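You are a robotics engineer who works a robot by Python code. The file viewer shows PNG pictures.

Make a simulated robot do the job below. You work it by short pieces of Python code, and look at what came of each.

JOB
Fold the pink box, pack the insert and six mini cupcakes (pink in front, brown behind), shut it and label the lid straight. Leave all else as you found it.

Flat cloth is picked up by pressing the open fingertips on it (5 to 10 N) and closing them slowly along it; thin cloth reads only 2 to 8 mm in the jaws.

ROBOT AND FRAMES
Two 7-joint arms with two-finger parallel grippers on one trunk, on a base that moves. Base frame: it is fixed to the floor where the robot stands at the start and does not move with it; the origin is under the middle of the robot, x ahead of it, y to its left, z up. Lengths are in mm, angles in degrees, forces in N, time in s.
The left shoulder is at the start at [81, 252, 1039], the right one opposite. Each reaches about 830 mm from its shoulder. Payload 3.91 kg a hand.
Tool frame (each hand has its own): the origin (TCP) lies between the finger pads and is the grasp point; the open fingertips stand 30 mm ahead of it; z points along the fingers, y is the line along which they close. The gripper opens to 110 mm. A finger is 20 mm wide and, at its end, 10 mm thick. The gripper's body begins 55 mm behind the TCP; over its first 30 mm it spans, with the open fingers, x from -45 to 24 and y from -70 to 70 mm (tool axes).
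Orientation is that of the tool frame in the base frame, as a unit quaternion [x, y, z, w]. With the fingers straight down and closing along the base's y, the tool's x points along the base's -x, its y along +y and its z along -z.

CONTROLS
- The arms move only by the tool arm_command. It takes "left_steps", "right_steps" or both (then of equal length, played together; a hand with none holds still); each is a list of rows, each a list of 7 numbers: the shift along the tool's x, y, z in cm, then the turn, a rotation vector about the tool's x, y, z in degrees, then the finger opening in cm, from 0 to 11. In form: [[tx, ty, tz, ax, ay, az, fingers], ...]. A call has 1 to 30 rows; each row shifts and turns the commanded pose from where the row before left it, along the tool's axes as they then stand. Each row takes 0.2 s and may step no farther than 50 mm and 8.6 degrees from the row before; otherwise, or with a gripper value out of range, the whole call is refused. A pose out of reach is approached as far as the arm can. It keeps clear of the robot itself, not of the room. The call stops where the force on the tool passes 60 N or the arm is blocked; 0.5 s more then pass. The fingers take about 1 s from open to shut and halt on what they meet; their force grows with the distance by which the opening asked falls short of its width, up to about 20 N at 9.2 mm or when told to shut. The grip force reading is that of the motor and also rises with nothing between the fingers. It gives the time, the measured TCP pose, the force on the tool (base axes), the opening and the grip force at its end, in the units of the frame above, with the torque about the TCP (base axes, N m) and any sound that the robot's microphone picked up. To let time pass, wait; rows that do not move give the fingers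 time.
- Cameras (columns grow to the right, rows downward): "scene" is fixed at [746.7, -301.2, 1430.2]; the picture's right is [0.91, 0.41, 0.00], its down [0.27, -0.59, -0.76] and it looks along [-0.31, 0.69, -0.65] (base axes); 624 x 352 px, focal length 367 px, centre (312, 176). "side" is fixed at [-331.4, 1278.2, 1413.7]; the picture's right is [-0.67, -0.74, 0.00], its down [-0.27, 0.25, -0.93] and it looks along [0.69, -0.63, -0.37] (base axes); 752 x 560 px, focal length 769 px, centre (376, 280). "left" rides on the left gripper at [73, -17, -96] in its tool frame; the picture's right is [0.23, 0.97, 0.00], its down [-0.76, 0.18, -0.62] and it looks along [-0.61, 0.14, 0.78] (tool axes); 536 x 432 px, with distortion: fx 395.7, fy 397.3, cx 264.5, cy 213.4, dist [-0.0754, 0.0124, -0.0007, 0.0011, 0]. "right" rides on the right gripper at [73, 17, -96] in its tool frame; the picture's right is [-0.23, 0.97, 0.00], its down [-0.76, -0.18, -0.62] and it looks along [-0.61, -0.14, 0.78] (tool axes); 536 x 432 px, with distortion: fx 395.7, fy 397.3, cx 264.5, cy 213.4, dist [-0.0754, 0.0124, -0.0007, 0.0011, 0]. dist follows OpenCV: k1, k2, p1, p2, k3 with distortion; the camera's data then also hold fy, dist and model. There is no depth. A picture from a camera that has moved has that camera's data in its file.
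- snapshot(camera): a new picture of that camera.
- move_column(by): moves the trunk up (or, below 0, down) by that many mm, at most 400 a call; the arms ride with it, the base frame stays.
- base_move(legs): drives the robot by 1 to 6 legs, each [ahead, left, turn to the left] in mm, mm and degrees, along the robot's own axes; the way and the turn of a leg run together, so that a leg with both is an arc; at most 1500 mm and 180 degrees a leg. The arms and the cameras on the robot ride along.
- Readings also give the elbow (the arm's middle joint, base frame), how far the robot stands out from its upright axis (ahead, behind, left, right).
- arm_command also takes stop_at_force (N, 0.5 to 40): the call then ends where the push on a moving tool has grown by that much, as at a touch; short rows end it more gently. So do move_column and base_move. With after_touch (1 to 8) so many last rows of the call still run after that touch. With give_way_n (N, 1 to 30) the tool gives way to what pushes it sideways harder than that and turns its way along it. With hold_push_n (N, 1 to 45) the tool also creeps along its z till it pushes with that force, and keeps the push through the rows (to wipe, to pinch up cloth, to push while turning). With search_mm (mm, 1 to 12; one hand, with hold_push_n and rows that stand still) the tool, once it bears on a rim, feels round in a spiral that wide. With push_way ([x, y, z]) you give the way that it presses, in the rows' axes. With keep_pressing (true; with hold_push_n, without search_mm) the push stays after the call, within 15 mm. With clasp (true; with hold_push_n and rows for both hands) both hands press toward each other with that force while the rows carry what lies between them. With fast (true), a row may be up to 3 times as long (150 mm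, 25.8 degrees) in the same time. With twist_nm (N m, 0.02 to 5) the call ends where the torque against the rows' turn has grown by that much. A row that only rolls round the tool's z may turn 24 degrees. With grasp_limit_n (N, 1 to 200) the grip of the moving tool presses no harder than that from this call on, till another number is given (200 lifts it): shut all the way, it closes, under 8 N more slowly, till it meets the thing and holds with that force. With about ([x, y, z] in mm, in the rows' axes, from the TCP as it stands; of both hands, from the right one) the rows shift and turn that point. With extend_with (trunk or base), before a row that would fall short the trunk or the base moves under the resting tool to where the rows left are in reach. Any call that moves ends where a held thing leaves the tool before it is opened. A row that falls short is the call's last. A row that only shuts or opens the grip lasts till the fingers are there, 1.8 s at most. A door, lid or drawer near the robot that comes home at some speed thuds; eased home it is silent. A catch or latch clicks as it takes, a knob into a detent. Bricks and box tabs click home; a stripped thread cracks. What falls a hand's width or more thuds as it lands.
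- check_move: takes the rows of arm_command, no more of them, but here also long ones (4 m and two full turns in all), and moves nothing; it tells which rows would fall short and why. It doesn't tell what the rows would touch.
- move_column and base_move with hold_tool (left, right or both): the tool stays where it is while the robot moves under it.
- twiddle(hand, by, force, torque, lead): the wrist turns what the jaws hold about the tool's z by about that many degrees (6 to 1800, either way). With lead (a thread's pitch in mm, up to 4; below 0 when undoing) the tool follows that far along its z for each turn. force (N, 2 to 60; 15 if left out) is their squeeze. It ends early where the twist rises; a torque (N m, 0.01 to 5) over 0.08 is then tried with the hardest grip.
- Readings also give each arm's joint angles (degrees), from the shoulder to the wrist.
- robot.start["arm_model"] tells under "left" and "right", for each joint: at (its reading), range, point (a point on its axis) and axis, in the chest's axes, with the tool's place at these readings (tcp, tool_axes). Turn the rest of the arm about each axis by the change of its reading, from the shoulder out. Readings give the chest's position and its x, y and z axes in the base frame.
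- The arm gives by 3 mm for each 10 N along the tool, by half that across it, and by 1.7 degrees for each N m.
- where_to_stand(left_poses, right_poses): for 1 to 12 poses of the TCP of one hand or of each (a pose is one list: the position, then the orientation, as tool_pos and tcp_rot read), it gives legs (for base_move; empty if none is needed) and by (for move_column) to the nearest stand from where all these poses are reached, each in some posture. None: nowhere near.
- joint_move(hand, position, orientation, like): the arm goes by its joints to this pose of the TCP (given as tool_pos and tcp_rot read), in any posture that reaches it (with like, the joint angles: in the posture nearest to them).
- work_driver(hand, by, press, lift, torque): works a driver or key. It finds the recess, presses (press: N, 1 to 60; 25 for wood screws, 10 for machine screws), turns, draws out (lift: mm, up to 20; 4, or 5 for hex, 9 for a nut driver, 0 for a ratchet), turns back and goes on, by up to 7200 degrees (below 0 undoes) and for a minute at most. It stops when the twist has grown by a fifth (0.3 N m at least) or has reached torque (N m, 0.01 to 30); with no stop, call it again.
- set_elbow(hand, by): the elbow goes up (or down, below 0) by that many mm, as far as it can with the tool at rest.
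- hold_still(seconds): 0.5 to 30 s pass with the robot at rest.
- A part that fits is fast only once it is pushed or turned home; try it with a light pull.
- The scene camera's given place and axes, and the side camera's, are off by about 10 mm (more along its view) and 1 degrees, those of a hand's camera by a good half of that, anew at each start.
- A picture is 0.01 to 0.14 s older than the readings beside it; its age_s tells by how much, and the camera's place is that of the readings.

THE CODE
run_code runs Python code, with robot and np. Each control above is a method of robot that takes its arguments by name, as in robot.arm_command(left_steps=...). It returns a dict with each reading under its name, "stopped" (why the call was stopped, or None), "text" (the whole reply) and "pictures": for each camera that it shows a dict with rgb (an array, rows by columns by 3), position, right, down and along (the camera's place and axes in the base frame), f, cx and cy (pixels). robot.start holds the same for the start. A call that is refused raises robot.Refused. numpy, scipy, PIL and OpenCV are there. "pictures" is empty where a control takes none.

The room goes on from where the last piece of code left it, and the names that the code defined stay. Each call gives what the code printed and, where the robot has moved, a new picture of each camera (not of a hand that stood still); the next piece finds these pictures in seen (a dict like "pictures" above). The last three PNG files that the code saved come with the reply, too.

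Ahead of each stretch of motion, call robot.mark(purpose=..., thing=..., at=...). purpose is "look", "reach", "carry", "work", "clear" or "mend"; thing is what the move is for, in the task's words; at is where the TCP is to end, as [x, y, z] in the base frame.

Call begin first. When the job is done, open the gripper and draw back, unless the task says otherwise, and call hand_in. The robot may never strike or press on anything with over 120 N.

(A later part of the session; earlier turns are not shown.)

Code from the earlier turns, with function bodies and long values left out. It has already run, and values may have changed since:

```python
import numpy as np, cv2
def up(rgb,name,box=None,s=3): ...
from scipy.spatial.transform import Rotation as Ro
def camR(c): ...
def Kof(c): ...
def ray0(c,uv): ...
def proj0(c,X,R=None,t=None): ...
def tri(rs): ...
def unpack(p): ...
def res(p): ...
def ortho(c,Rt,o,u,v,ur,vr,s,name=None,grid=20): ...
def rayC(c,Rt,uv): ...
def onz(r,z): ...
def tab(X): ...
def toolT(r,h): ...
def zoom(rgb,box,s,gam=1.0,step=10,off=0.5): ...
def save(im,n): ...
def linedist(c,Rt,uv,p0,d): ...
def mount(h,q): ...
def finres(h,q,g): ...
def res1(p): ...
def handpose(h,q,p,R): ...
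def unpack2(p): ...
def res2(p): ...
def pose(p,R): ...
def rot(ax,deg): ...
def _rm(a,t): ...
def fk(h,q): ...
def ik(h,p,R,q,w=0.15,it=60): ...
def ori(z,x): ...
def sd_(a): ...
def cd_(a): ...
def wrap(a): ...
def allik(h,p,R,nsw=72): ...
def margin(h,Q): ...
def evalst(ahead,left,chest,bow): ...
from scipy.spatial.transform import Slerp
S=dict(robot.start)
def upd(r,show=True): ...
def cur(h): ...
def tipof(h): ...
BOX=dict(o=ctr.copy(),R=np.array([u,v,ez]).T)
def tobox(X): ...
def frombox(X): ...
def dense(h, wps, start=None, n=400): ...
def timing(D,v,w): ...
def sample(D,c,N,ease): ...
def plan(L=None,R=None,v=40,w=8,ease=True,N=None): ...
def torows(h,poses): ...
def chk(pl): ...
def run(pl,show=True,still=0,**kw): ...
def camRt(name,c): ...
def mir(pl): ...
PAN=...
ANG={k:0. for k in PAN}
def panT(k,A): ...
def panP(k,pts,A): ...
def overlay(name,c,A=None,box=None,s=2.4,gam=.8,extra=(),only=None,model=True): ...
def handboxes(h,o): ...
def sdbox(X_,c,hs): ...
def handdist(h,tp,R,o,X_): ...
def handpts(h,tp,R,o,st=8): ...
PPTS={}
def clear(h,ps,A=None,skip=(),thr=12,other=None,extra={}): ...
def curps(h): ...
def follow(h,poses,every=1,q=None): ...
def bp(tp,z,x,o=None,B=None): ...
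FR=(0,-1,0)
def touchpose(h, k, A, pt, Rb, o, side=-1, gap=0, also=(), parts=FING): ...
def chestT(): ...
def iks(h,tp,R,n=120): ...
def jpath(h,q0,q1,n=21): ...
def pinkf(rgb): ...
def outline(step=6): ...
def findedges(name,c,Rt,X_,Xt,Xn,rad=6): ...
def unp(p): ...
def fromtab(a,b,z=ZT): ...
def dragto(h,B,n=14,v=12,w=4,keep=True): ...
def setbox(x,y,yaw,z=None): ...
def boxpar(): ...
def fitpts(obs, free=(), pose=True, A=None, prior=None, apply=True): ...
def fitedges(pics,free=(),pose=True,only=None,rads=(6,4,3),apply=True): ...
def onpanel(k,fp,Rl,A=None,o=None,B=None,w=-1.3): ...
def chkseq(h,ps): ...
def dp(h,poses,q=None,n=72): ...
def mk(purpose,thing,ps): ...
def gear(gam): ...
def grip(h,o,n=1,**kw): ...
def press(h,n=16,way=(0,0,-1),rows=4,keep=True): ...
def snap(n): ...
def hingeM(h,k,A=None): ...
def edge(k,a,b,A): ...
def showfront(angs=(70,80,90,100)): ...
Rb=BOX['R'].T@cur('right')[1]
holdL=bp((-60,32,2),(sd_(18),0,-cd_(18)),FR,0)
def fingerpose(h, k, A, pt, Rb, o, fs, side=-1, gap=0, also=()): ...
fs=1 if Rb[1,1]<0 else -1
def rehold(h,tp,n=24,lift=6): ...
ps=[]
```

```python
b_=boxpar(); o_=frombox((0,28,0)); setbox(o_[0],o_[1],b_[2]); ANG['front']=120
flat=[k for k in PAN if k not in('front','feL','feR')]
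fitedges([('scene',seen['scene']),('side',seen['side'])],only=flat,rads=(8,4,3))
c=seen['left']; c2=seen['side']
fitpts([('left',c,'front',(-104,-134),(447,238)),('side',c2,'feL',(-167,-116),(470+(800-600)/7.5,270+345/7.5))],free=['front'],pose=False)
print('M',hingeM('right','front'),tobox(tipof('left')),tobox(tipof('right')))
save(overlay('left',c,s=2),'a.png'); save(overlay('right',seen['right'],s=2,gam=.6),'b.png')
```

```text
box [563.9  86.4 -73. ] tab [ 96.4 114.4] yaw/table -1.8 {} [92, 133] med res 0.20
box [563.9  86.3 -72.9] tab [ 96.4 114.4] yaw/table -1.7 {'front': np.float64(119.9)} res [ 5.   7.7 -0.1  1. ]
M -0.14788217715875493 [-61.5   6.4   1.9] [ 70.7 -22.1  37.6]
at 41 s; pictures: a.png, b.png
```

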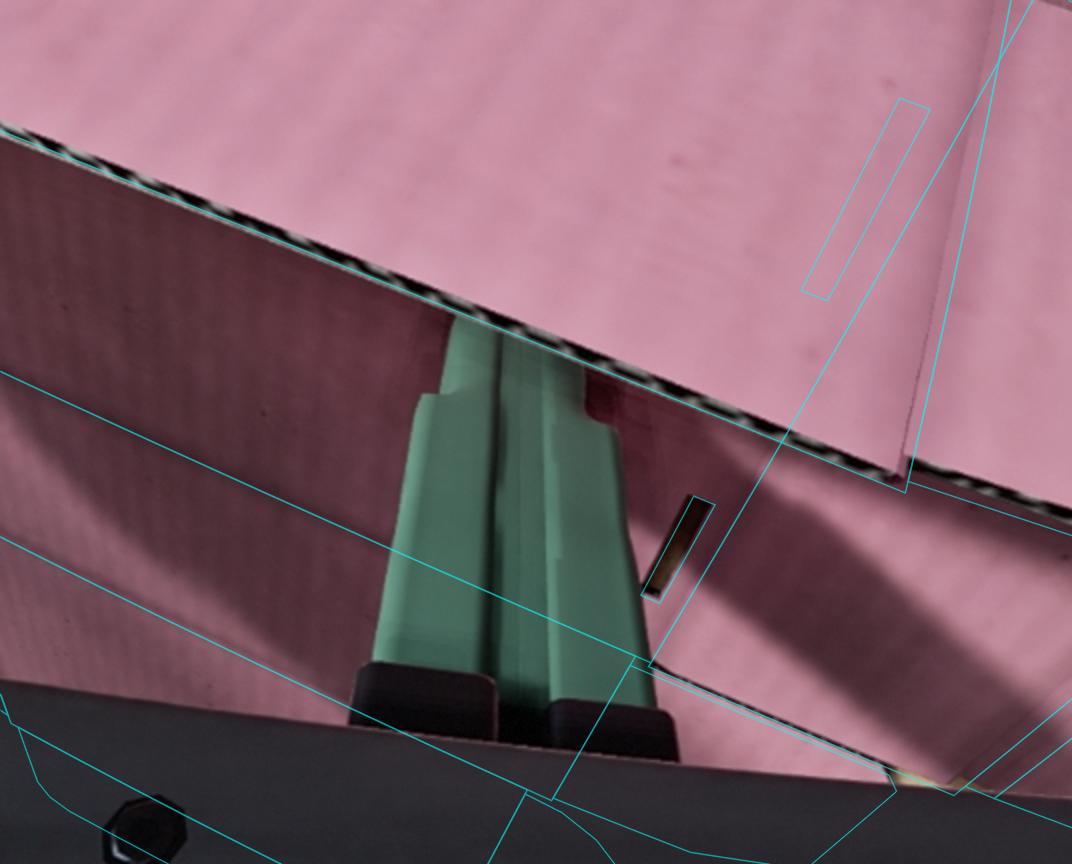

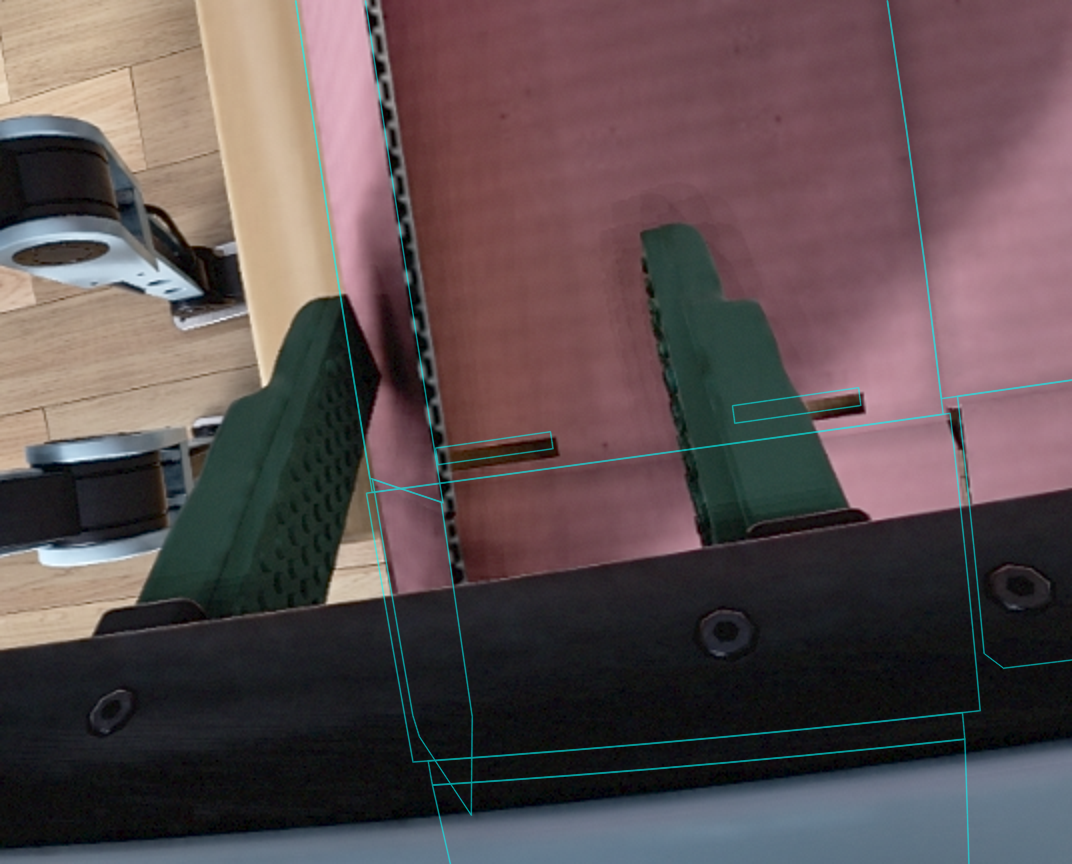

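```python
t0=tobox(tipof('right')); Rr=cur('right')[1]; Rb=BOX['R'].T@Rr
cpt=t0+Rb@np.array([-10,-26,0]); print('contact',cpt)
r0=np.hypot(cpt[1]+66.5,cpt[2]); a0=np.degrees(np.arctan2(cpt[2],-(cpt[1]+66.5))); print(r0,a0)
ps=[]
for da,dr in ((6,1),(13,2),(20,3),(27,4)):
    c_=np.array([cpt[0],-66.5-(r0+dr)*cd_(a0+da),(r0+dr)*sd_(a0+da)]); ps.append((frombox(t0+c_-cpt),Rr,52))
print([clear('right',p_,dict(ANG,front=146),other=curps('left'),skip=('front','feR')) for p_ in ps])
r=run({'right':ps},still=2); print('M',hingeM('right','front'))
c=snap('left'); save(overlay('left',c,dict(ANG,front=146),s=2),'b.png'); showfront((130,140,150))
```

```text
contact [ 79.7 -47.9  32.1]
37.12914794780358 120.13251972356086
[[], [], [], []]
t 42.5 stopped: None
  left tip [552.2 148.1 783.8] box [-62.5   7.    1.5] F [-3.8, 0.9, 23.7] M [-0.03, 0.12, 0.03] w 0.0 15.3 q [91, 31, -84, 94, 77, -68, 62]
  right tip [576.1  16.  812.3] box [70.8 -9.  30. ] F [-5.8, -2.6, 10.1] M [-0.1, 0.48, 0.1] w 54.0 3.2 q [59, 23, -36, 99, -113, 89, -46]
  > right joints allow a turn about the tool's z of: [240.0, -130.0]
M -0.44672139040362674
at 43 s; pictures: scene, right, side, b.png, a.png
```

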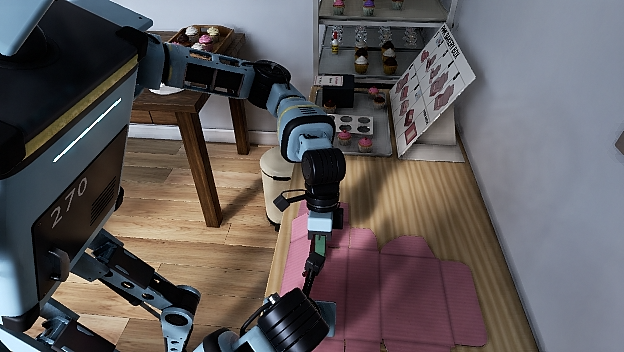

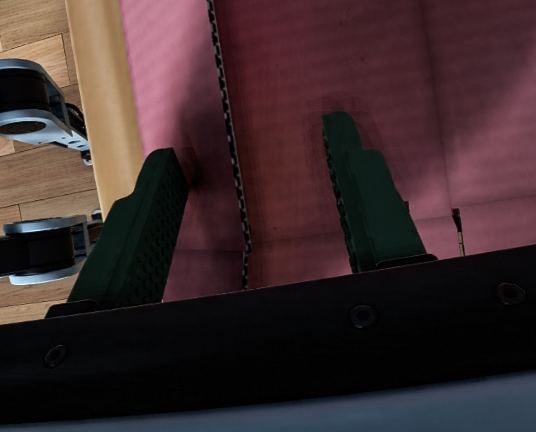

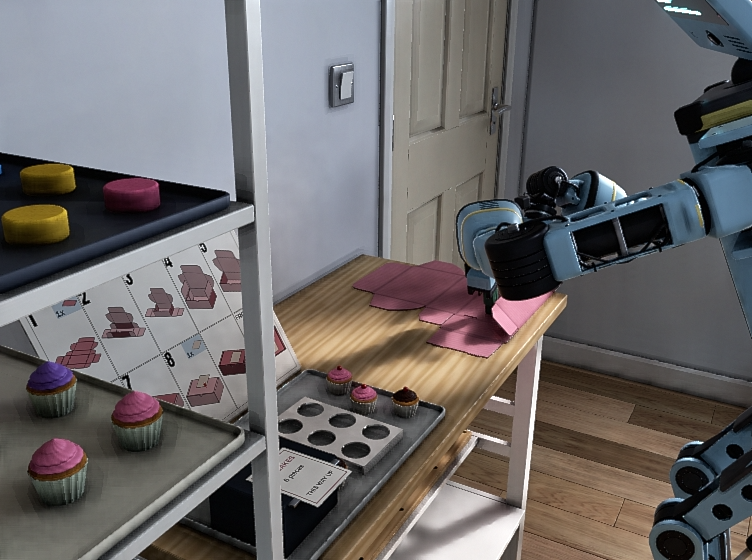

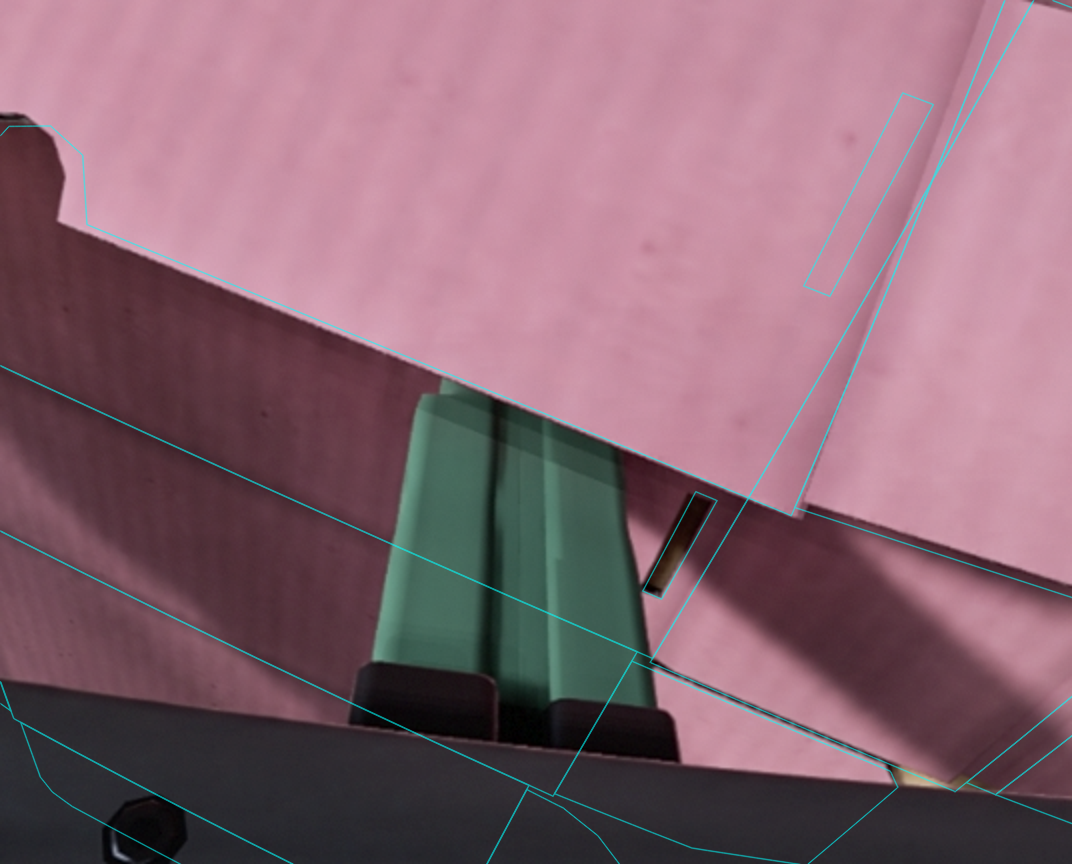

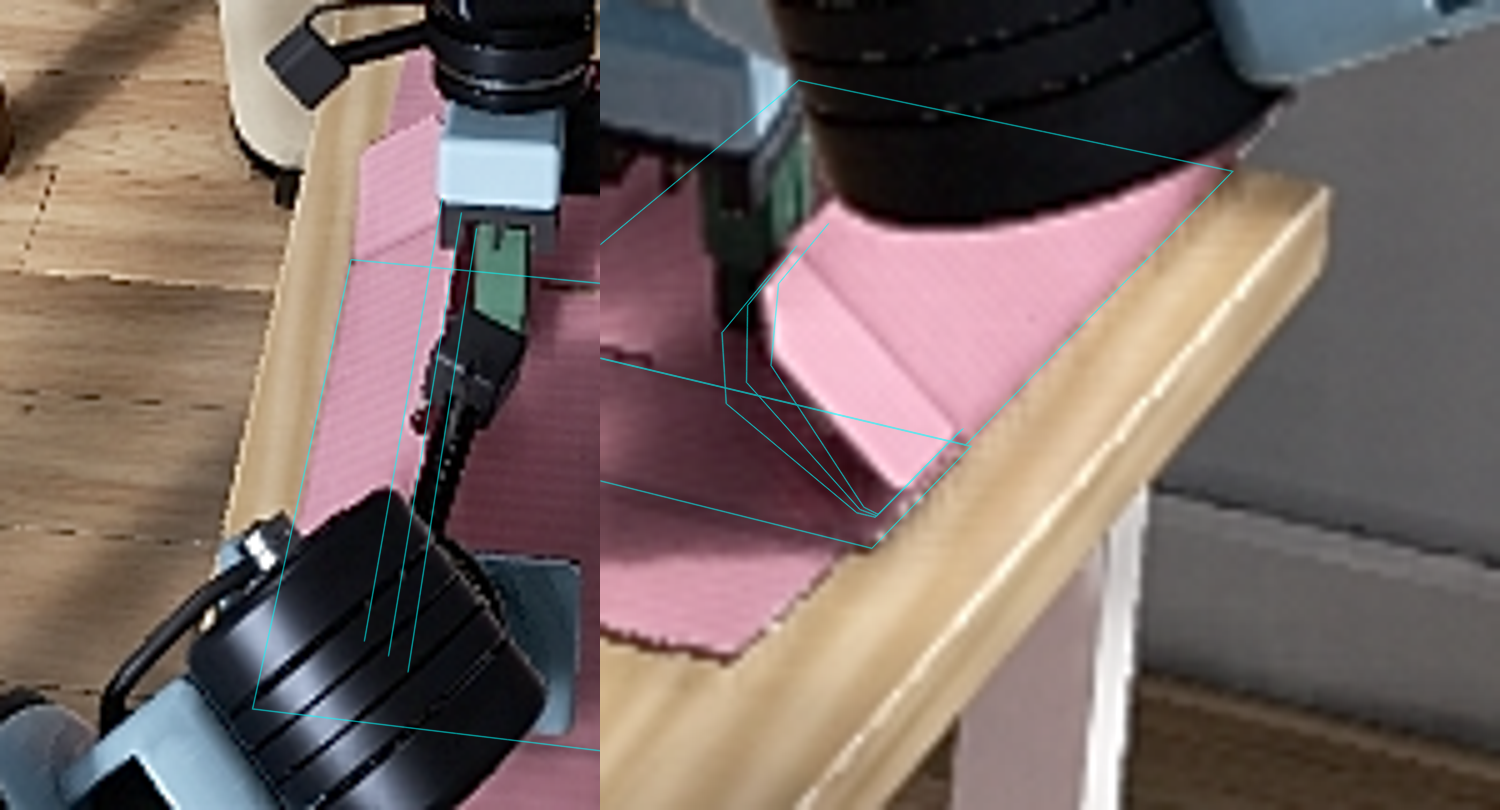

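```python
t1=tobox(tipof('right'))
ps=[(frombox(t1+d),Rr,o) for d,o in (((0,-5,9),52),((0,-14,17),54),((4,-27,24),60),((14,-40,24),76))]
mk('clear','front wall of the pink box',ps[-1])
r=run({'right':ps},still=2); print('M',hingeM('right','front'))
showfront((60,70,80,90,100))
```

```text
t 45.1 stopped: None
  left tip [552.3 148.2 783.7] box [-62.5   7.1   1.4] F [-5.0, 0.7, 25.2] M [-0.01, 0.14, 0.0] w 0.0 15.9 q [91, 31, -84, 94, 77, -68, 62]
  right tip [544.   -9.  832.2] box [ 85.2 -47.   49.9] F [-1.1, 0.0, 1.1] M [-0.02, 0.03, -0.05] w 76.9 0.1 q [55, 28, -35, 111, -113, 90, -40]
  > right joints allow a turn about the tool's z of: [230.0, -130.0]
M -0.06580389233612643
at 45 s; pictures: scene, right, side, a.png
```

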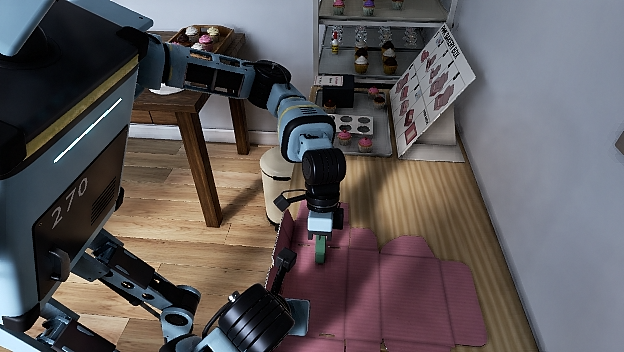

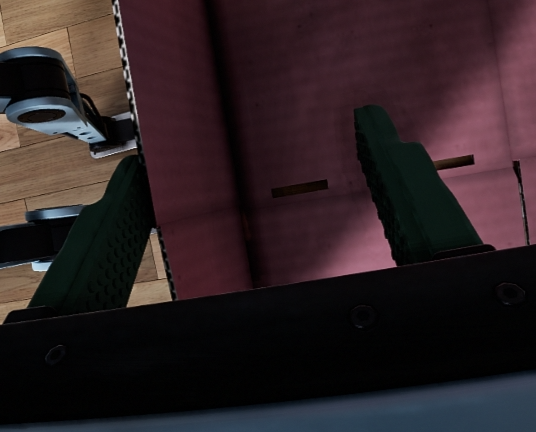

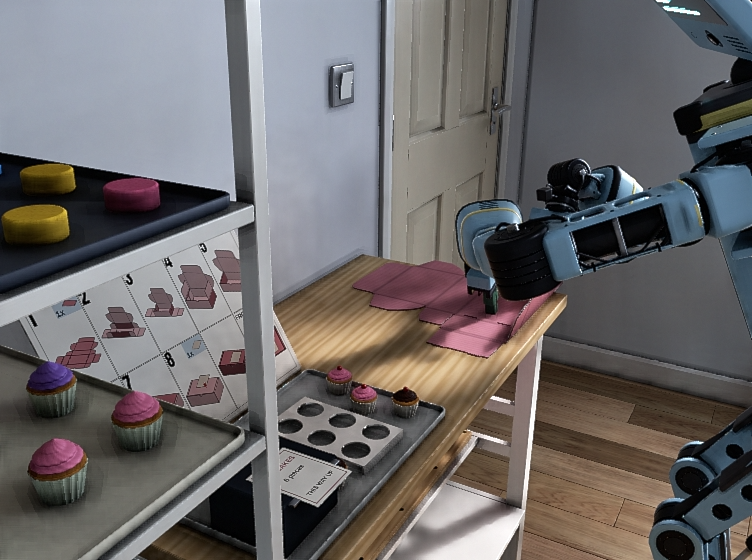

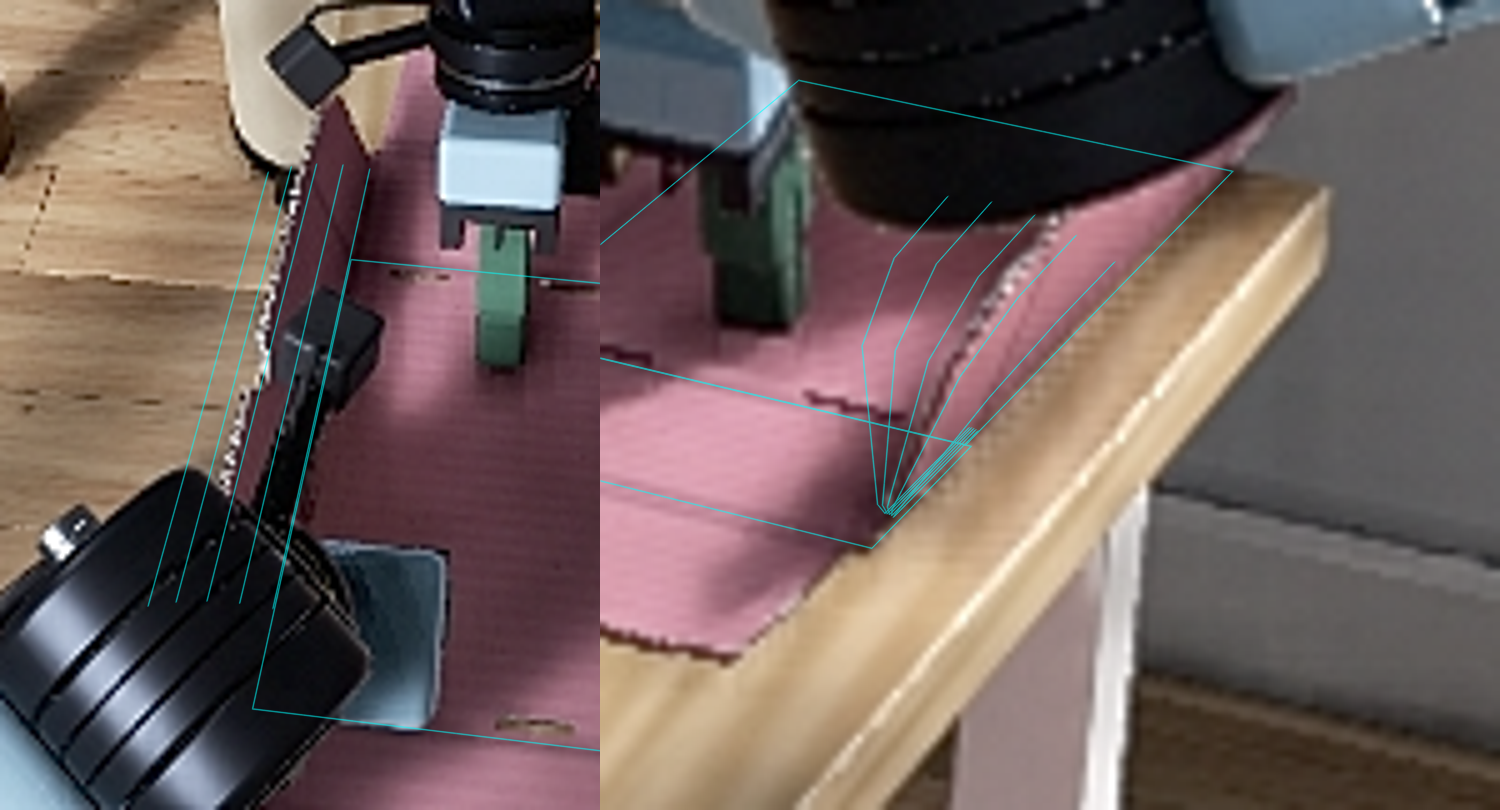

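```python
r=grip('right',110,3); print('M',hingeM('right','front'))
showfront((50,60,70,80))
```

```text
t 46.4 stopped: None
  left tip [552.3 148.2 783.7] box [-62.5   7.1   1.4] F [-3.5, -0.1, 24.4] M [-0.05, 0.12, 0.01] w 0.0 15.3 q [91, 31, -84, 94, 77, -68, 62]
  right tip [544.2  -8.6 832.1] box [ 85.  -46.7  49.8] F [-0.5, -0.2, -1.0] M [0.03, 0.03, -0.01] w 109.4 0.1 q [55, 28, -35, 111, -113, 90, -40]
  > right joints allow a turn about the tool's z of: [230.0, -130.0]
M 0.00013666798860448878
at 46 s; pictures: scene, right, side, a.png
```

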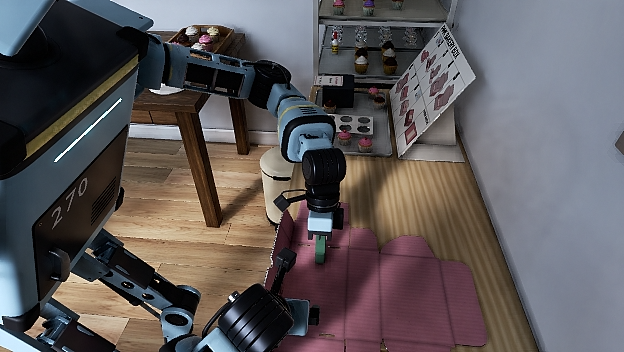

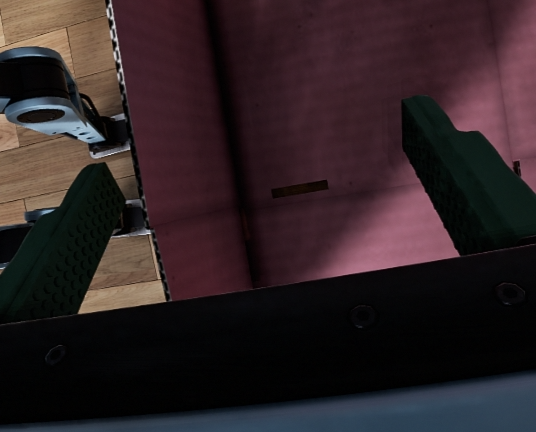

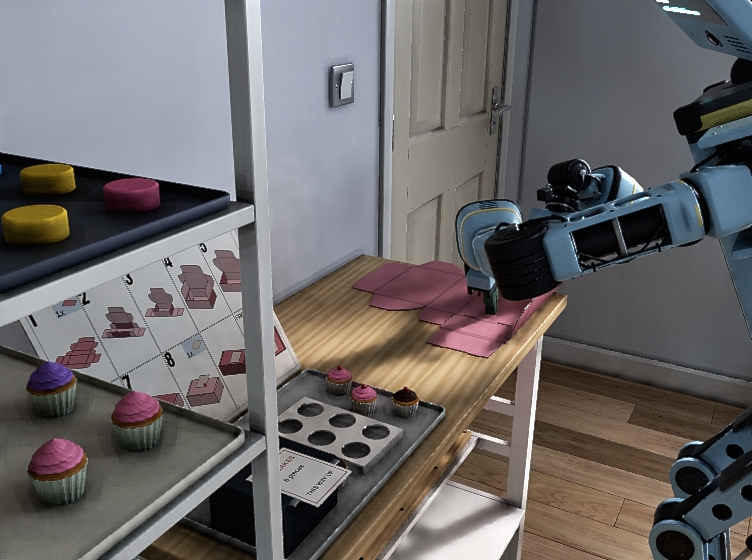

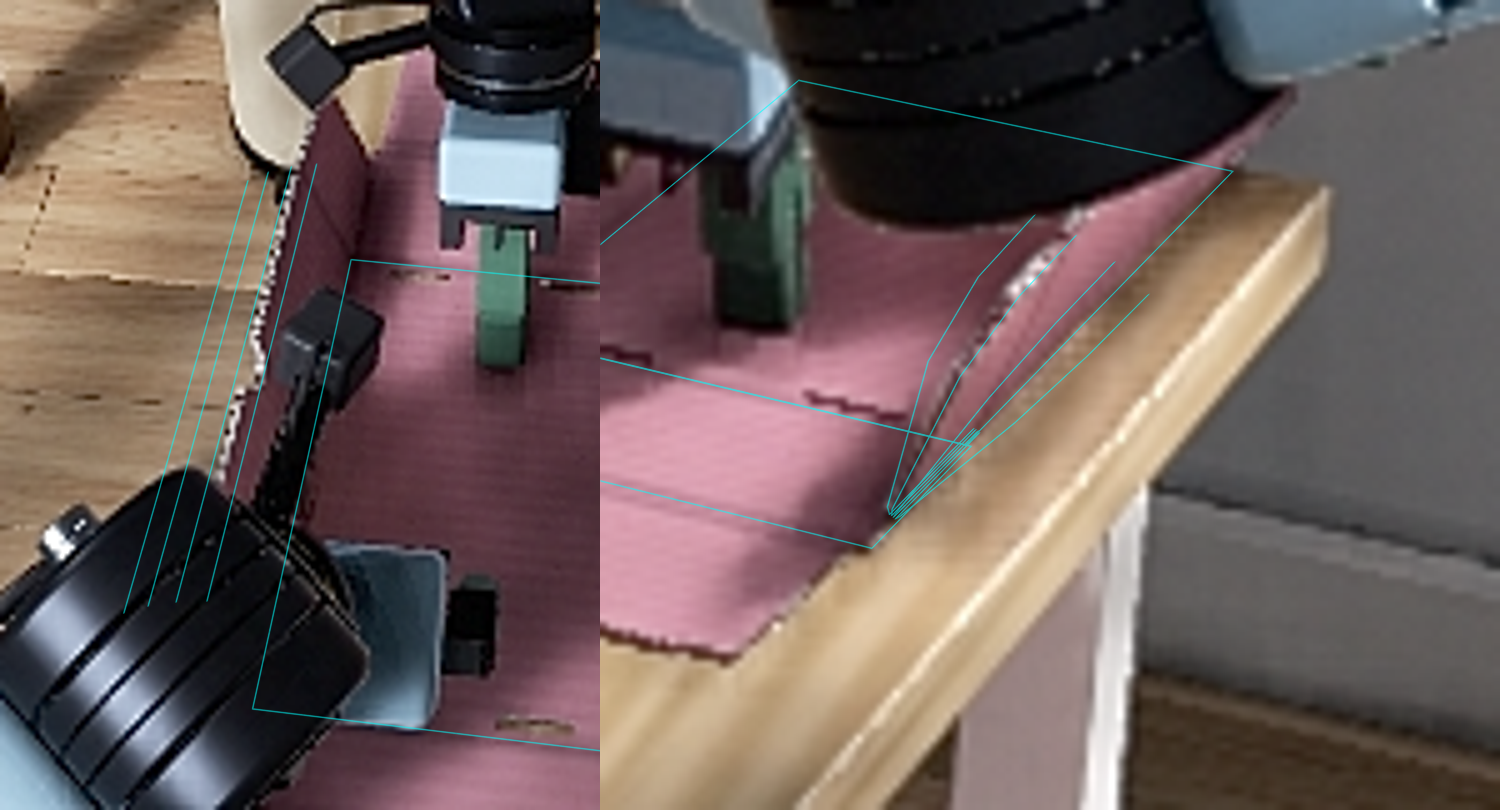

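```python
ANG['front']=70
def earpath(h,ek,wk,th0,Rb,o,fs,phis,s=44,hh=24,gap0=5):
    sg=1 if ek[-1]=='R' else -1; sv=-1 if wk=='front' else 1; out=[];As=[]
    for ph in phis:
        dth=np.degrees(0.021*np.radians(ph)/s*hh*cd_(ph)/0.14)
        A=dict(ANG); A[wk]=th0+dth; A[ek]=ph; R_=Rb(ph) if callable(Rb) else Rb; o_=o(ph) if callable(o) else o
        pt=(sg*(104+s),sv*(66.5+hh))
        out.append(fingerpose(h,ek,A,pt,R_,o_,fs,gap=gap0 if ph==0 else 0) if fs else touchpose(h,ek,A,pt,R_,o_,gap=gap0 if ph==0 else 0)); As.append(A)
    return out,As
Rb=ori((-.45,.2,-.87),(-1,0,0))
ps,As=earpath('right','feR','front',70,Rb,lambda ph:np.interp(ph,[0,90,138],[104,70,50]),-1,(0,20,40,60,80,100,120,138))
for p_,A in zip(ps,As): print(A['feR'],round(A['front']),tobox(p_[0]),tobox(p_[0]-(p_[2]/2+5)*p_[1][:,1]),clear('right',p_,A,other=curps('left')))
pl=plan(None,ps,v=14,w=6); print(len(pl['right'])); print([clear('right',p_,other=curps('left')) for p_ in pl['right'][:6]]); chk(pl)
```

```text
0 70 [148.  -34.8  29.6] [148.  -90.4  16.9] ['fin-/feR 6']
20 72 [148.8 -16.9  36.5] [148.8 -68.8  24.5] ['tip-/feR 1']
40 73 [145.3  -7.2  39.8] [145.3 -55.4  28.7] ['tip-/feR 1']
60 72 [135.5   1.9  43. ] [135.5 -42.6  32.7] ['tip-/feR 1']
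80 71 [122.8   5.7  45.5] [122.8 -35.1  36.1] ['tip-/feR 1']
100 69 [107.8   3.9  47.4] [107.8 -33.1  38.9] ['tip-/feR 1']
120 65 [90.7 -4.6 47.5] [ 90.7 -37.5  39.9] ['tip-/feR 1']
138 62 [ 78.7 -15.6  45.7] [ 78.7 -44.8  39. ] ['tip-/feR 1']
14
[[], [], [], [], [], ['fin-/feR 1']]
check: every row is in reach
at 46 s; pictures: scene, side
```

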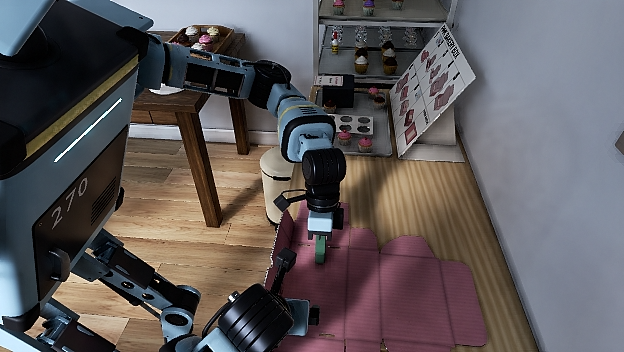

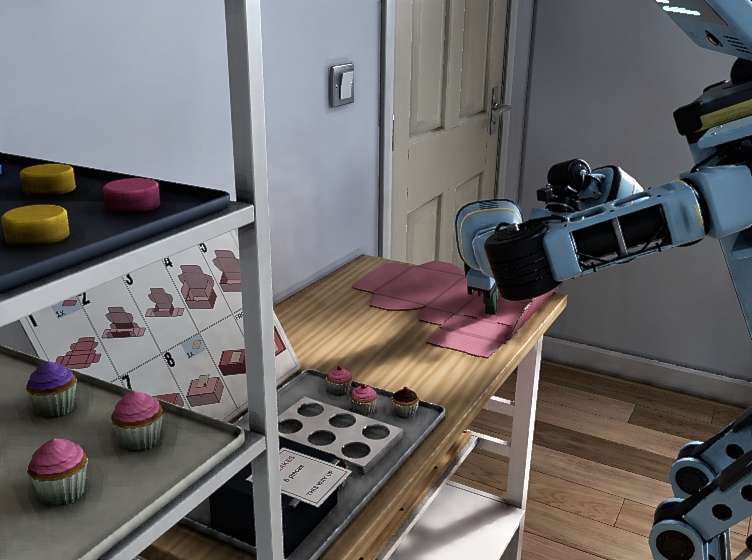

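```python
mk('work','fold in the front right ear of the pink box',ps[-1])
r=run(pl,still=2); A=As[-1]; print('M ear',hingeM('right','feR',A))
save(overlay('right',snap('right'),A,s=2.2,gam=.55),'a.png')
```

```text
t 49.9 stopped: None
  left tip [552.4 148.2 783.7] box [-62.5   7.2   1.4] F [-5.2, -0.2, 25.6] M [-0.02, 0.15, -0.01] w 0.0 16.0 q [92, 31, -84, 94, 77, -68, 62]
  right tip [573.4   6.2 828.2] box [ 79.3 -14.4  45.9] F [0.9, -0.3, 0.6] M [-0.02, -0.02, 0.0] w 50.2 0.2 q [58, 27, -40, 113, -128, 88, -39]
  > right joints allow a turn about the tool's z of: [250.0, -150.0]
M ear -0.04027714000865903
at 50 s; pictures: scene, right, side, a.png
```

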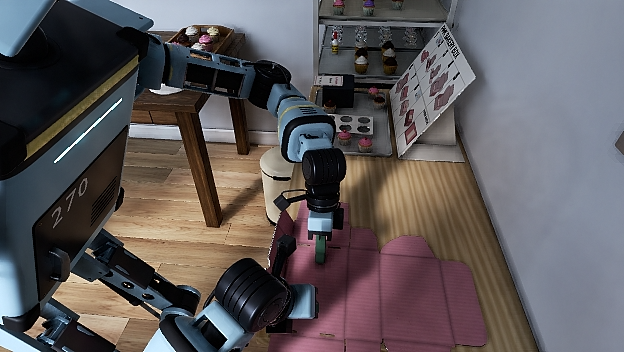

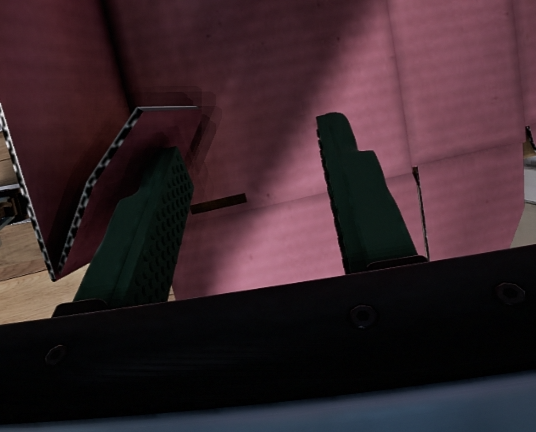

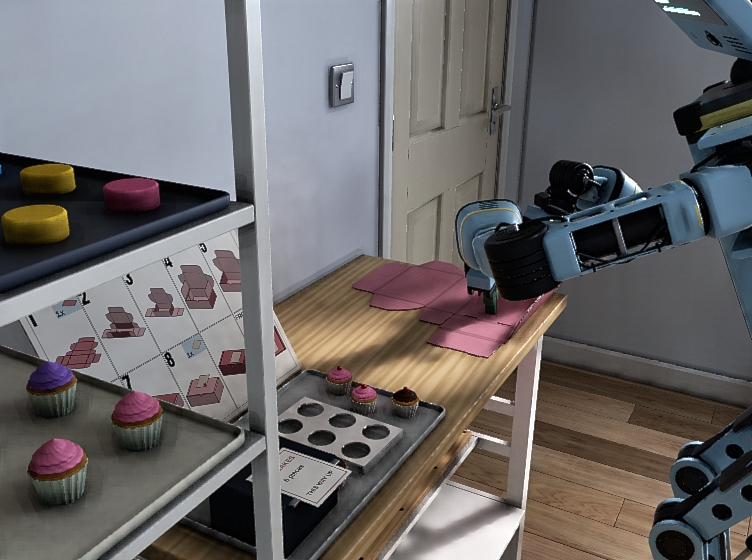

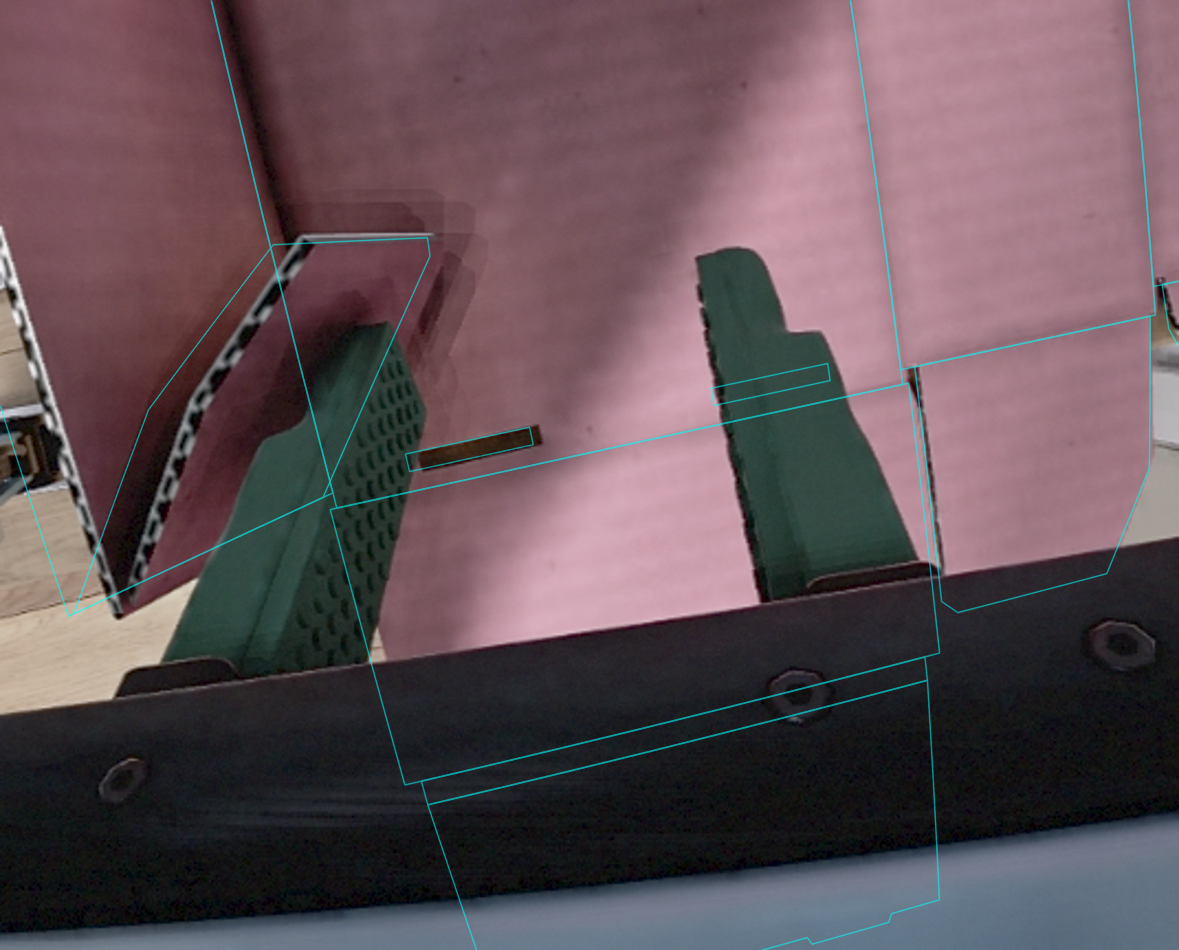

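```python
ps2=[];
for ph,th in ((150,63),(160,60),(168,58)):
    A=dict(ANG,front=th,feR=ph); ps2.append(fingerpose('right','feR',A,(104+44,-66.5-24),Rb,50,-1)); print(tobox(ps2[-1][0]),clear('right',ps2[-1],A,other=curps('left')))
r=run({'right':ps2},still=2); print('M ear',hingeM('right','feR',A),hingeM('right','front',A))
c=snap('right'); save(overlay('right',c,A,s=2.2,gam=.55),'a.png')
```

```text
[ 70.5 -21.4  41.7] ['tip-/feR 1']
[ 65.3 -30.   38.6] ['tip-/feR 1']
[ 62.4 -36.4  35.6] ['tip-/front 11', 'tip-/feR 1']
t 51.0 stopped: None
  left tip [552.5 148.2 783.7] box [-62.5   7.3   1.4] F [-4.2, -0.7, 25.2] M [-0.07, 0.12, -0.03] w 0.0 15.7 q [91, 31, -84, 94, 77, -68, 62]
  right tip [546.4  17.2 818.3] box [ 61. -37.  36.] F [0.3, 0.6, 0.9] M [0.02, -0.02, -0.02] w 49.9 0.0 q [54, 25, -42, 116, -132, 88, -36]
  > right joints allow a turn about the tool's z of: [240.0, -160.0]
M ear -0.023965155505040112 -0.017338193490429726
at 51 s; pictures: scene, right, side, a.png
```

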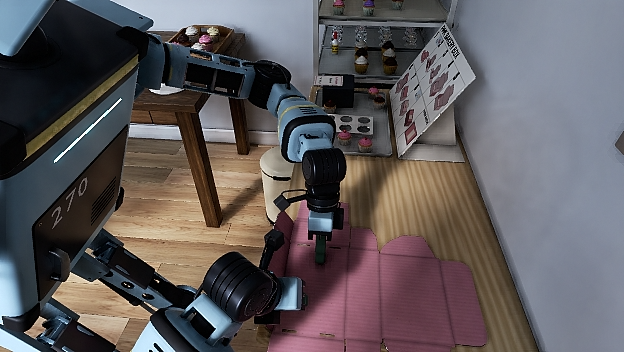

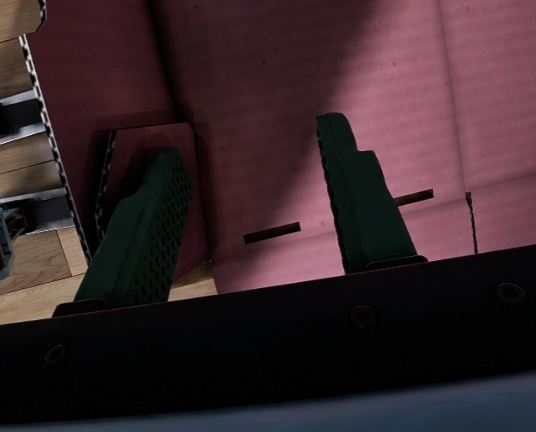

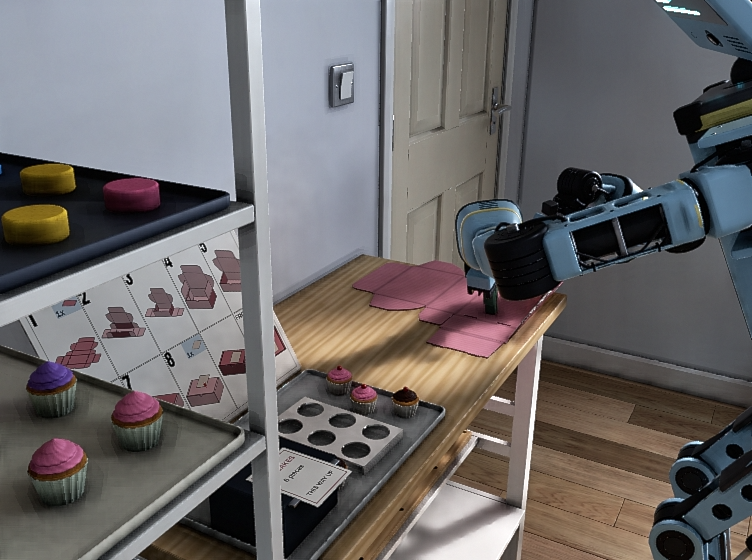

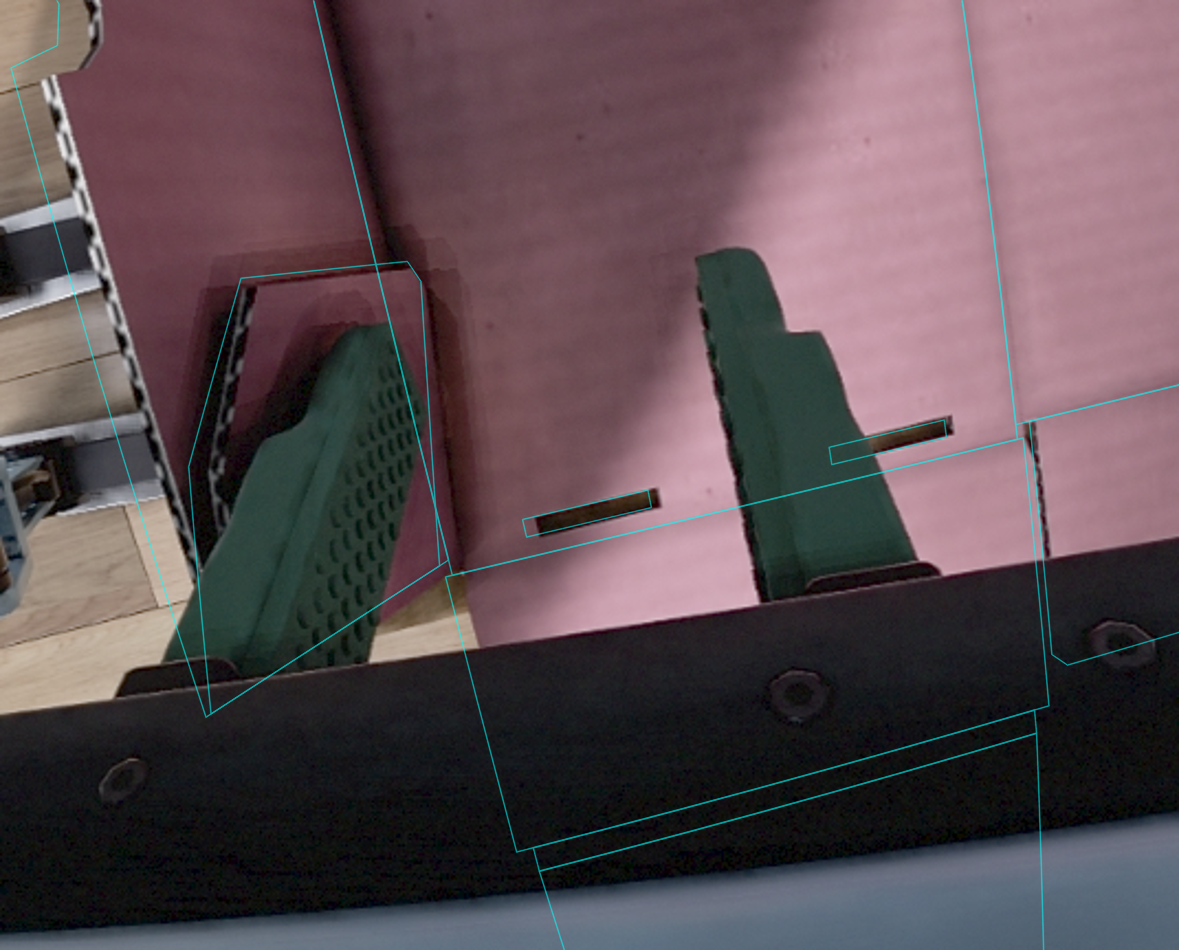

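```python
def cmd(h):
    p,R=cur(h); F=np.array(S[h+'_wrist_force'],float)
    if np.linalg.norm(F)>4: p=p-R@(np.array([.15,.15,.3])*(R.T@F))
    return p,R
def torows(h,poses):
    p,R=cmd(h); rows=[]
    for t,R1,o in poses:
        p1=t-30*R1[:,2]; rows.append([*map(float,R.T@(p1-p)/10),*map(float,Ro.from_matrix(R.T@R1).as_rotvec(degrees=True)),float(np.clip(o,0,110))/10]); p,R=p1,R1
    return rows
ANG.update(front=70,feR=84)
def gback(gam): return ori((-sd_(gam),-cd_(gam),0),(0,-1,0))
gpb=(141,103)
seq=[(0,78),(15,78),(30,74),(45,67),(60,58),(75,52),(90,52),(105,52),(120,52),(134,52)]
ps=[onpanel('beR',gpb,gback(g_),dict(ANG,back=t_),2.5) for t_,g_ in seq]
for (t_,g_),p_ in zip(seq,ps): print(t_,g_,clear('right',p_,dict(ANG,back=t_),skip=('beR',),other=curps('left')),clear('left',curps('left'),dict(ANG,back=t_),skip=('base','table')))
pre=(ps[0][0]-45*ps[0][1][:,2],ps[0][1],26); print(clear('right',pre))
Ssave=dict(S)
for step in (70,95):
    hd=np.radians(S['robot x, y, heading'][2]); S['chest position']=np.array(Ssave['chest position'])+step*np.array([np.cos(hd),np.sin(hd),0])
    w=[bp((110,5,100),(-.6,.15,-.8),(-.8,-.3,.5),45),bp((205,90,60),(-.95,0,-.3),(0,-1,.3),30),pre]+ps
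    D=dense('right',w,n=50); Q=dp('right',list(zip(D[0],D[1].as_matrix(),D[2])))
    print(step,[round(iks('right',p_[0],p_[1])[2]) for p_ in w])
    if Q is not None: print('   dp min margin %.0f max jump %.0f'%(margin('right',Q).min(),np.abs(np.diff(Q,axis=0)).max())); print(Q[::5].round(0))
S.update(Ssave)
```

```text
0 78 [] []
15 78 [] []
30 74 [] []
45 67 [] []
60 58 [] []
75 52 [] []
90 52 [] ['wrist/lid 3', 'wrist/tuck 3', 'wrist/flL 4']
105 52 [] ['body/back 11', 'neck/lid -21', 'wrist/tuck -25', 'body/beL 3', 'neck/flL -21']
120 52 [] ['fin-/lid 2', 'body/lid -15', 'wrist/tuck -13', 'body/beL 9', 'fin+/flL 5', 'neck/flL -19']
134 52 ['body/inR 5'] ['fin-/back 3', 'fin+/lid -7', 'cam/lid -13', 'cam/tuck -13', 'fin+/beL 10', 'fin+/flL -4', 'body/flL -13']
[]
70 [346, 533, 651, 635, 621, 610, 592, 560, 516, 473, 436, 408, 395]
95 [322, 512, 631, 615, 601, 589, 570, 538, 493, 451, 414, 388, 376]
   dp min margin 10 max jump 185
[[  50.   33.  -51.  134. -137.   87.  -22.]
 [  97.   59.  -89.  130. -104.   47.  -35.]
 [ 101.   67. -101.  116.  122.  -28.   69.]
 [  63.   58.  -56.   92.  137.  -56.   20.]
 [  62.   33.  -46.   50.  137.  -90.  -16.]
 [  64.   28.  -50.   48.  139.  -89.  -29.]
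 [  64.   32.  -48.   60.  130.  -85.  -46.]
 [  64.   36.  -44.   76.  113.  -83.  -53.]
 [  55.   41.  -37.   98.   96.  -72.  -58.]
 [  39.   46.  -30.  114.   82.  -54.  -72.]]
at 51 s; pictures: none, as the robot has not moved
```

```python
def handboxes(h,o):
    cy=-17 if h=='left' else 17; B={}
    for sg,n in((1,'+'),(-1,'-')):
        B['tip'+n]=((0,sg*(o/2+5),17),(10,5,13)); B['fin'+n]=((0,sg*(o/2+7.5),-25.5),(10,7.5,29.5))
    B['body']=((0,0,-82),(24,max(62,o/2+15),27)); B['body2']=((-34,0,-88),(11,38,30)); B['neck']=((0,0,-130),(40,40,22))
    B['cam']=((82,cy,-103),(20,18,20)); B['brk']=((58,cy,-125),(22,14,16)); B['wrist']=((0,0,-190),(54,54,46))
    return B
def gback(gam): return ori((-sd_(gam),-cd_(gam),0),(0,1,0))
seq=[(0,78),(15,78),(30,74),(45,67),(60,60),(75,55),(90,55),(105,55),(120,55),(134,55)]
ps=[onpanel('beR',gpb,gback(g_),dict(ANG,back=t_),2.5) for t_,g_ in seq]
for (t_,g_),p_ in zip(seq,ps): print(t_,g_,clear('right',p_,dict(ANG,back=t_),skip=('beR',),thr=16))
pre=(ps[0][0]-45*ps[0][1][:,2],ps[0][1],26); print(clear('right',pre))
print((BOX['R'].T@cur('right')[1]).round(2).tolist())
for step in (95,):
    hd=np.radians(S['robot x, y, heading'][2]); S['chest position']=np.array(Ssave['chest position'])+step*np.array([np.cos(hd),np.sin(hd),0])
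    w=[bp((110,5,100),(-.6,.15,-.8),(-.8,.2,.6),45),bp((205,90,60),(-.95,0,-.3),(-.2,.8,.6),30),pre]+ps
    D=dense('right',w,n=50); Q=dp('right',list(zip(D[0],D[1].as_matrix(),D[2])))
    if Q is not None: print('   dp min margin %.0f max jump %.0f'%(margin('right',Q).min(),np.abs(np.diff(Q,axis=0)).max())); print(Q[::5].round(0))
S.update(Ssave)
```

```text
0 78 ['body2/inR 16']
15 78 ['body2/inR 16']
30 74 []
45 67 []
60 60 []
75 55 []
90 55 []
105 55 []
120 55 []
134 55 ['tip-/outR 15', 'body/inR 6']
[]
[[-0.89, 0.0, -0.45], [-0.1, 0.97, 0.2], [0.44, 0.22, -0.87]]
   dp min margin 10 max jump 8
[[  47.   30.  -46.  134. -138.   90.  -26.]
 [  54.   44.  -36.  129. -110.   78.  -15.]
 [  54.   53.  -37.  107.  -75.   65.  -29.]
 [  58.   51.  -46.   83.  -46.   67.  -39.]
 [  67.   36.  -57.   50.  -35.   88.  -33.]
 [  70.   30.  -67.   46.  -26.   87.  -32.]
 [  71.   35.  -65.   58.  -34.   80.  -50.]
 [  72.   41.  -62.   74.  -51.   74.  -59.]
 [  66.   49.  -56.   96.  -69.   60.  -64.]
 [  51.   55.  -48.  112.  -84.   41.  -77.]]
at 51 s; pictures: none, as the robot has not moved
```

```python
Rb=BOX['R'].T@cur('right')[1]
w=[(frombox((85,-8,58)),cur('right')[1],48),bp((140,10,85),(-.68,.12,-.72),(-.7,.25,.68),40),bp((205,25,62),(-.95,-.03,-.3),(-.22,.75,.62),30)]
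pl=plan(None,w,v=30,w=8); chk(pl); print([clear('right',p_,skip=('feR',),other=curps('left')) for p_ in pl['right']])
mk('reach','back right ear of the pink box',ps[0])
r=run(pl)
r=upd(robot.base_move(legs=[[90,0,0]],hold_tool='left')); print(r['robot x, y, heading'],r['chest position'])
flat=['base','back','lid','tuck','flL','flR','beL','beR','outL','inL','outR','inR']
cs_,cd2=snap('scene'),snap('side')
fitedges([('scene',cs_),('side',cd2)],only=flat,rads=(6,4,3))
save(overlay('scene',cs_,box=(200,180,500,352),s=4),'a.png'); save(overlay('right',snap('right'),s=2.2,gam=.6),'b.png')
```

```text
check: every row is in reach
[[], [], [], [], [], [], [], [], [], [], [], []]
t 54.0 stopped: None
  left tip [552.6 148.2 783.8] box [-62.4   7.4   1.5] F [-4.6, 0.1, 23.1] M [-0.04, 0.11, 0.03] w 0.0 15.2 q [92, 31, -84, 94, 77, -68, 62]
  right tip [ 649.8 -103.3  844.2] box [206.5  26.4  61.9] F [0.8, 0.1, 0.3] M [0.01, -0.02, 0.02] w 29.8 0.1 q [50, 27, -8, 76, -79, 93, -33]
  > right joints allow a turn about the tool's z of: [210.0, -140.0]
t 56.5 stopped: None
  left tip [552.6 148.1 783.7] box [-62.3   7.4   1.4] F [-4.7, 1.7, 24.8] M [0.0, 0.15, 0.05] w 0.0 16.2 q [88, 37, -86, 114, 69, -69, 77]
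  right tip [735.2 -75.  842.7] box [204.5 116.4  60.4] F [-0.4, -0.2, 0.3] M [0.0, 0.01, 0.01] w 29.8 0.1 q [50, 27, -8, 76, -79, 93, -33]
[182.3, -39.8, 17.7] [222.4, -28.6, 1158.0]
box [565.5  86.6 -72.5] tab [ 98.  114.1] yaw/table -1.3 {} [87, 120] med res 0.17
at 57 s; pictures: scene, right, side, a.png, b.png
```

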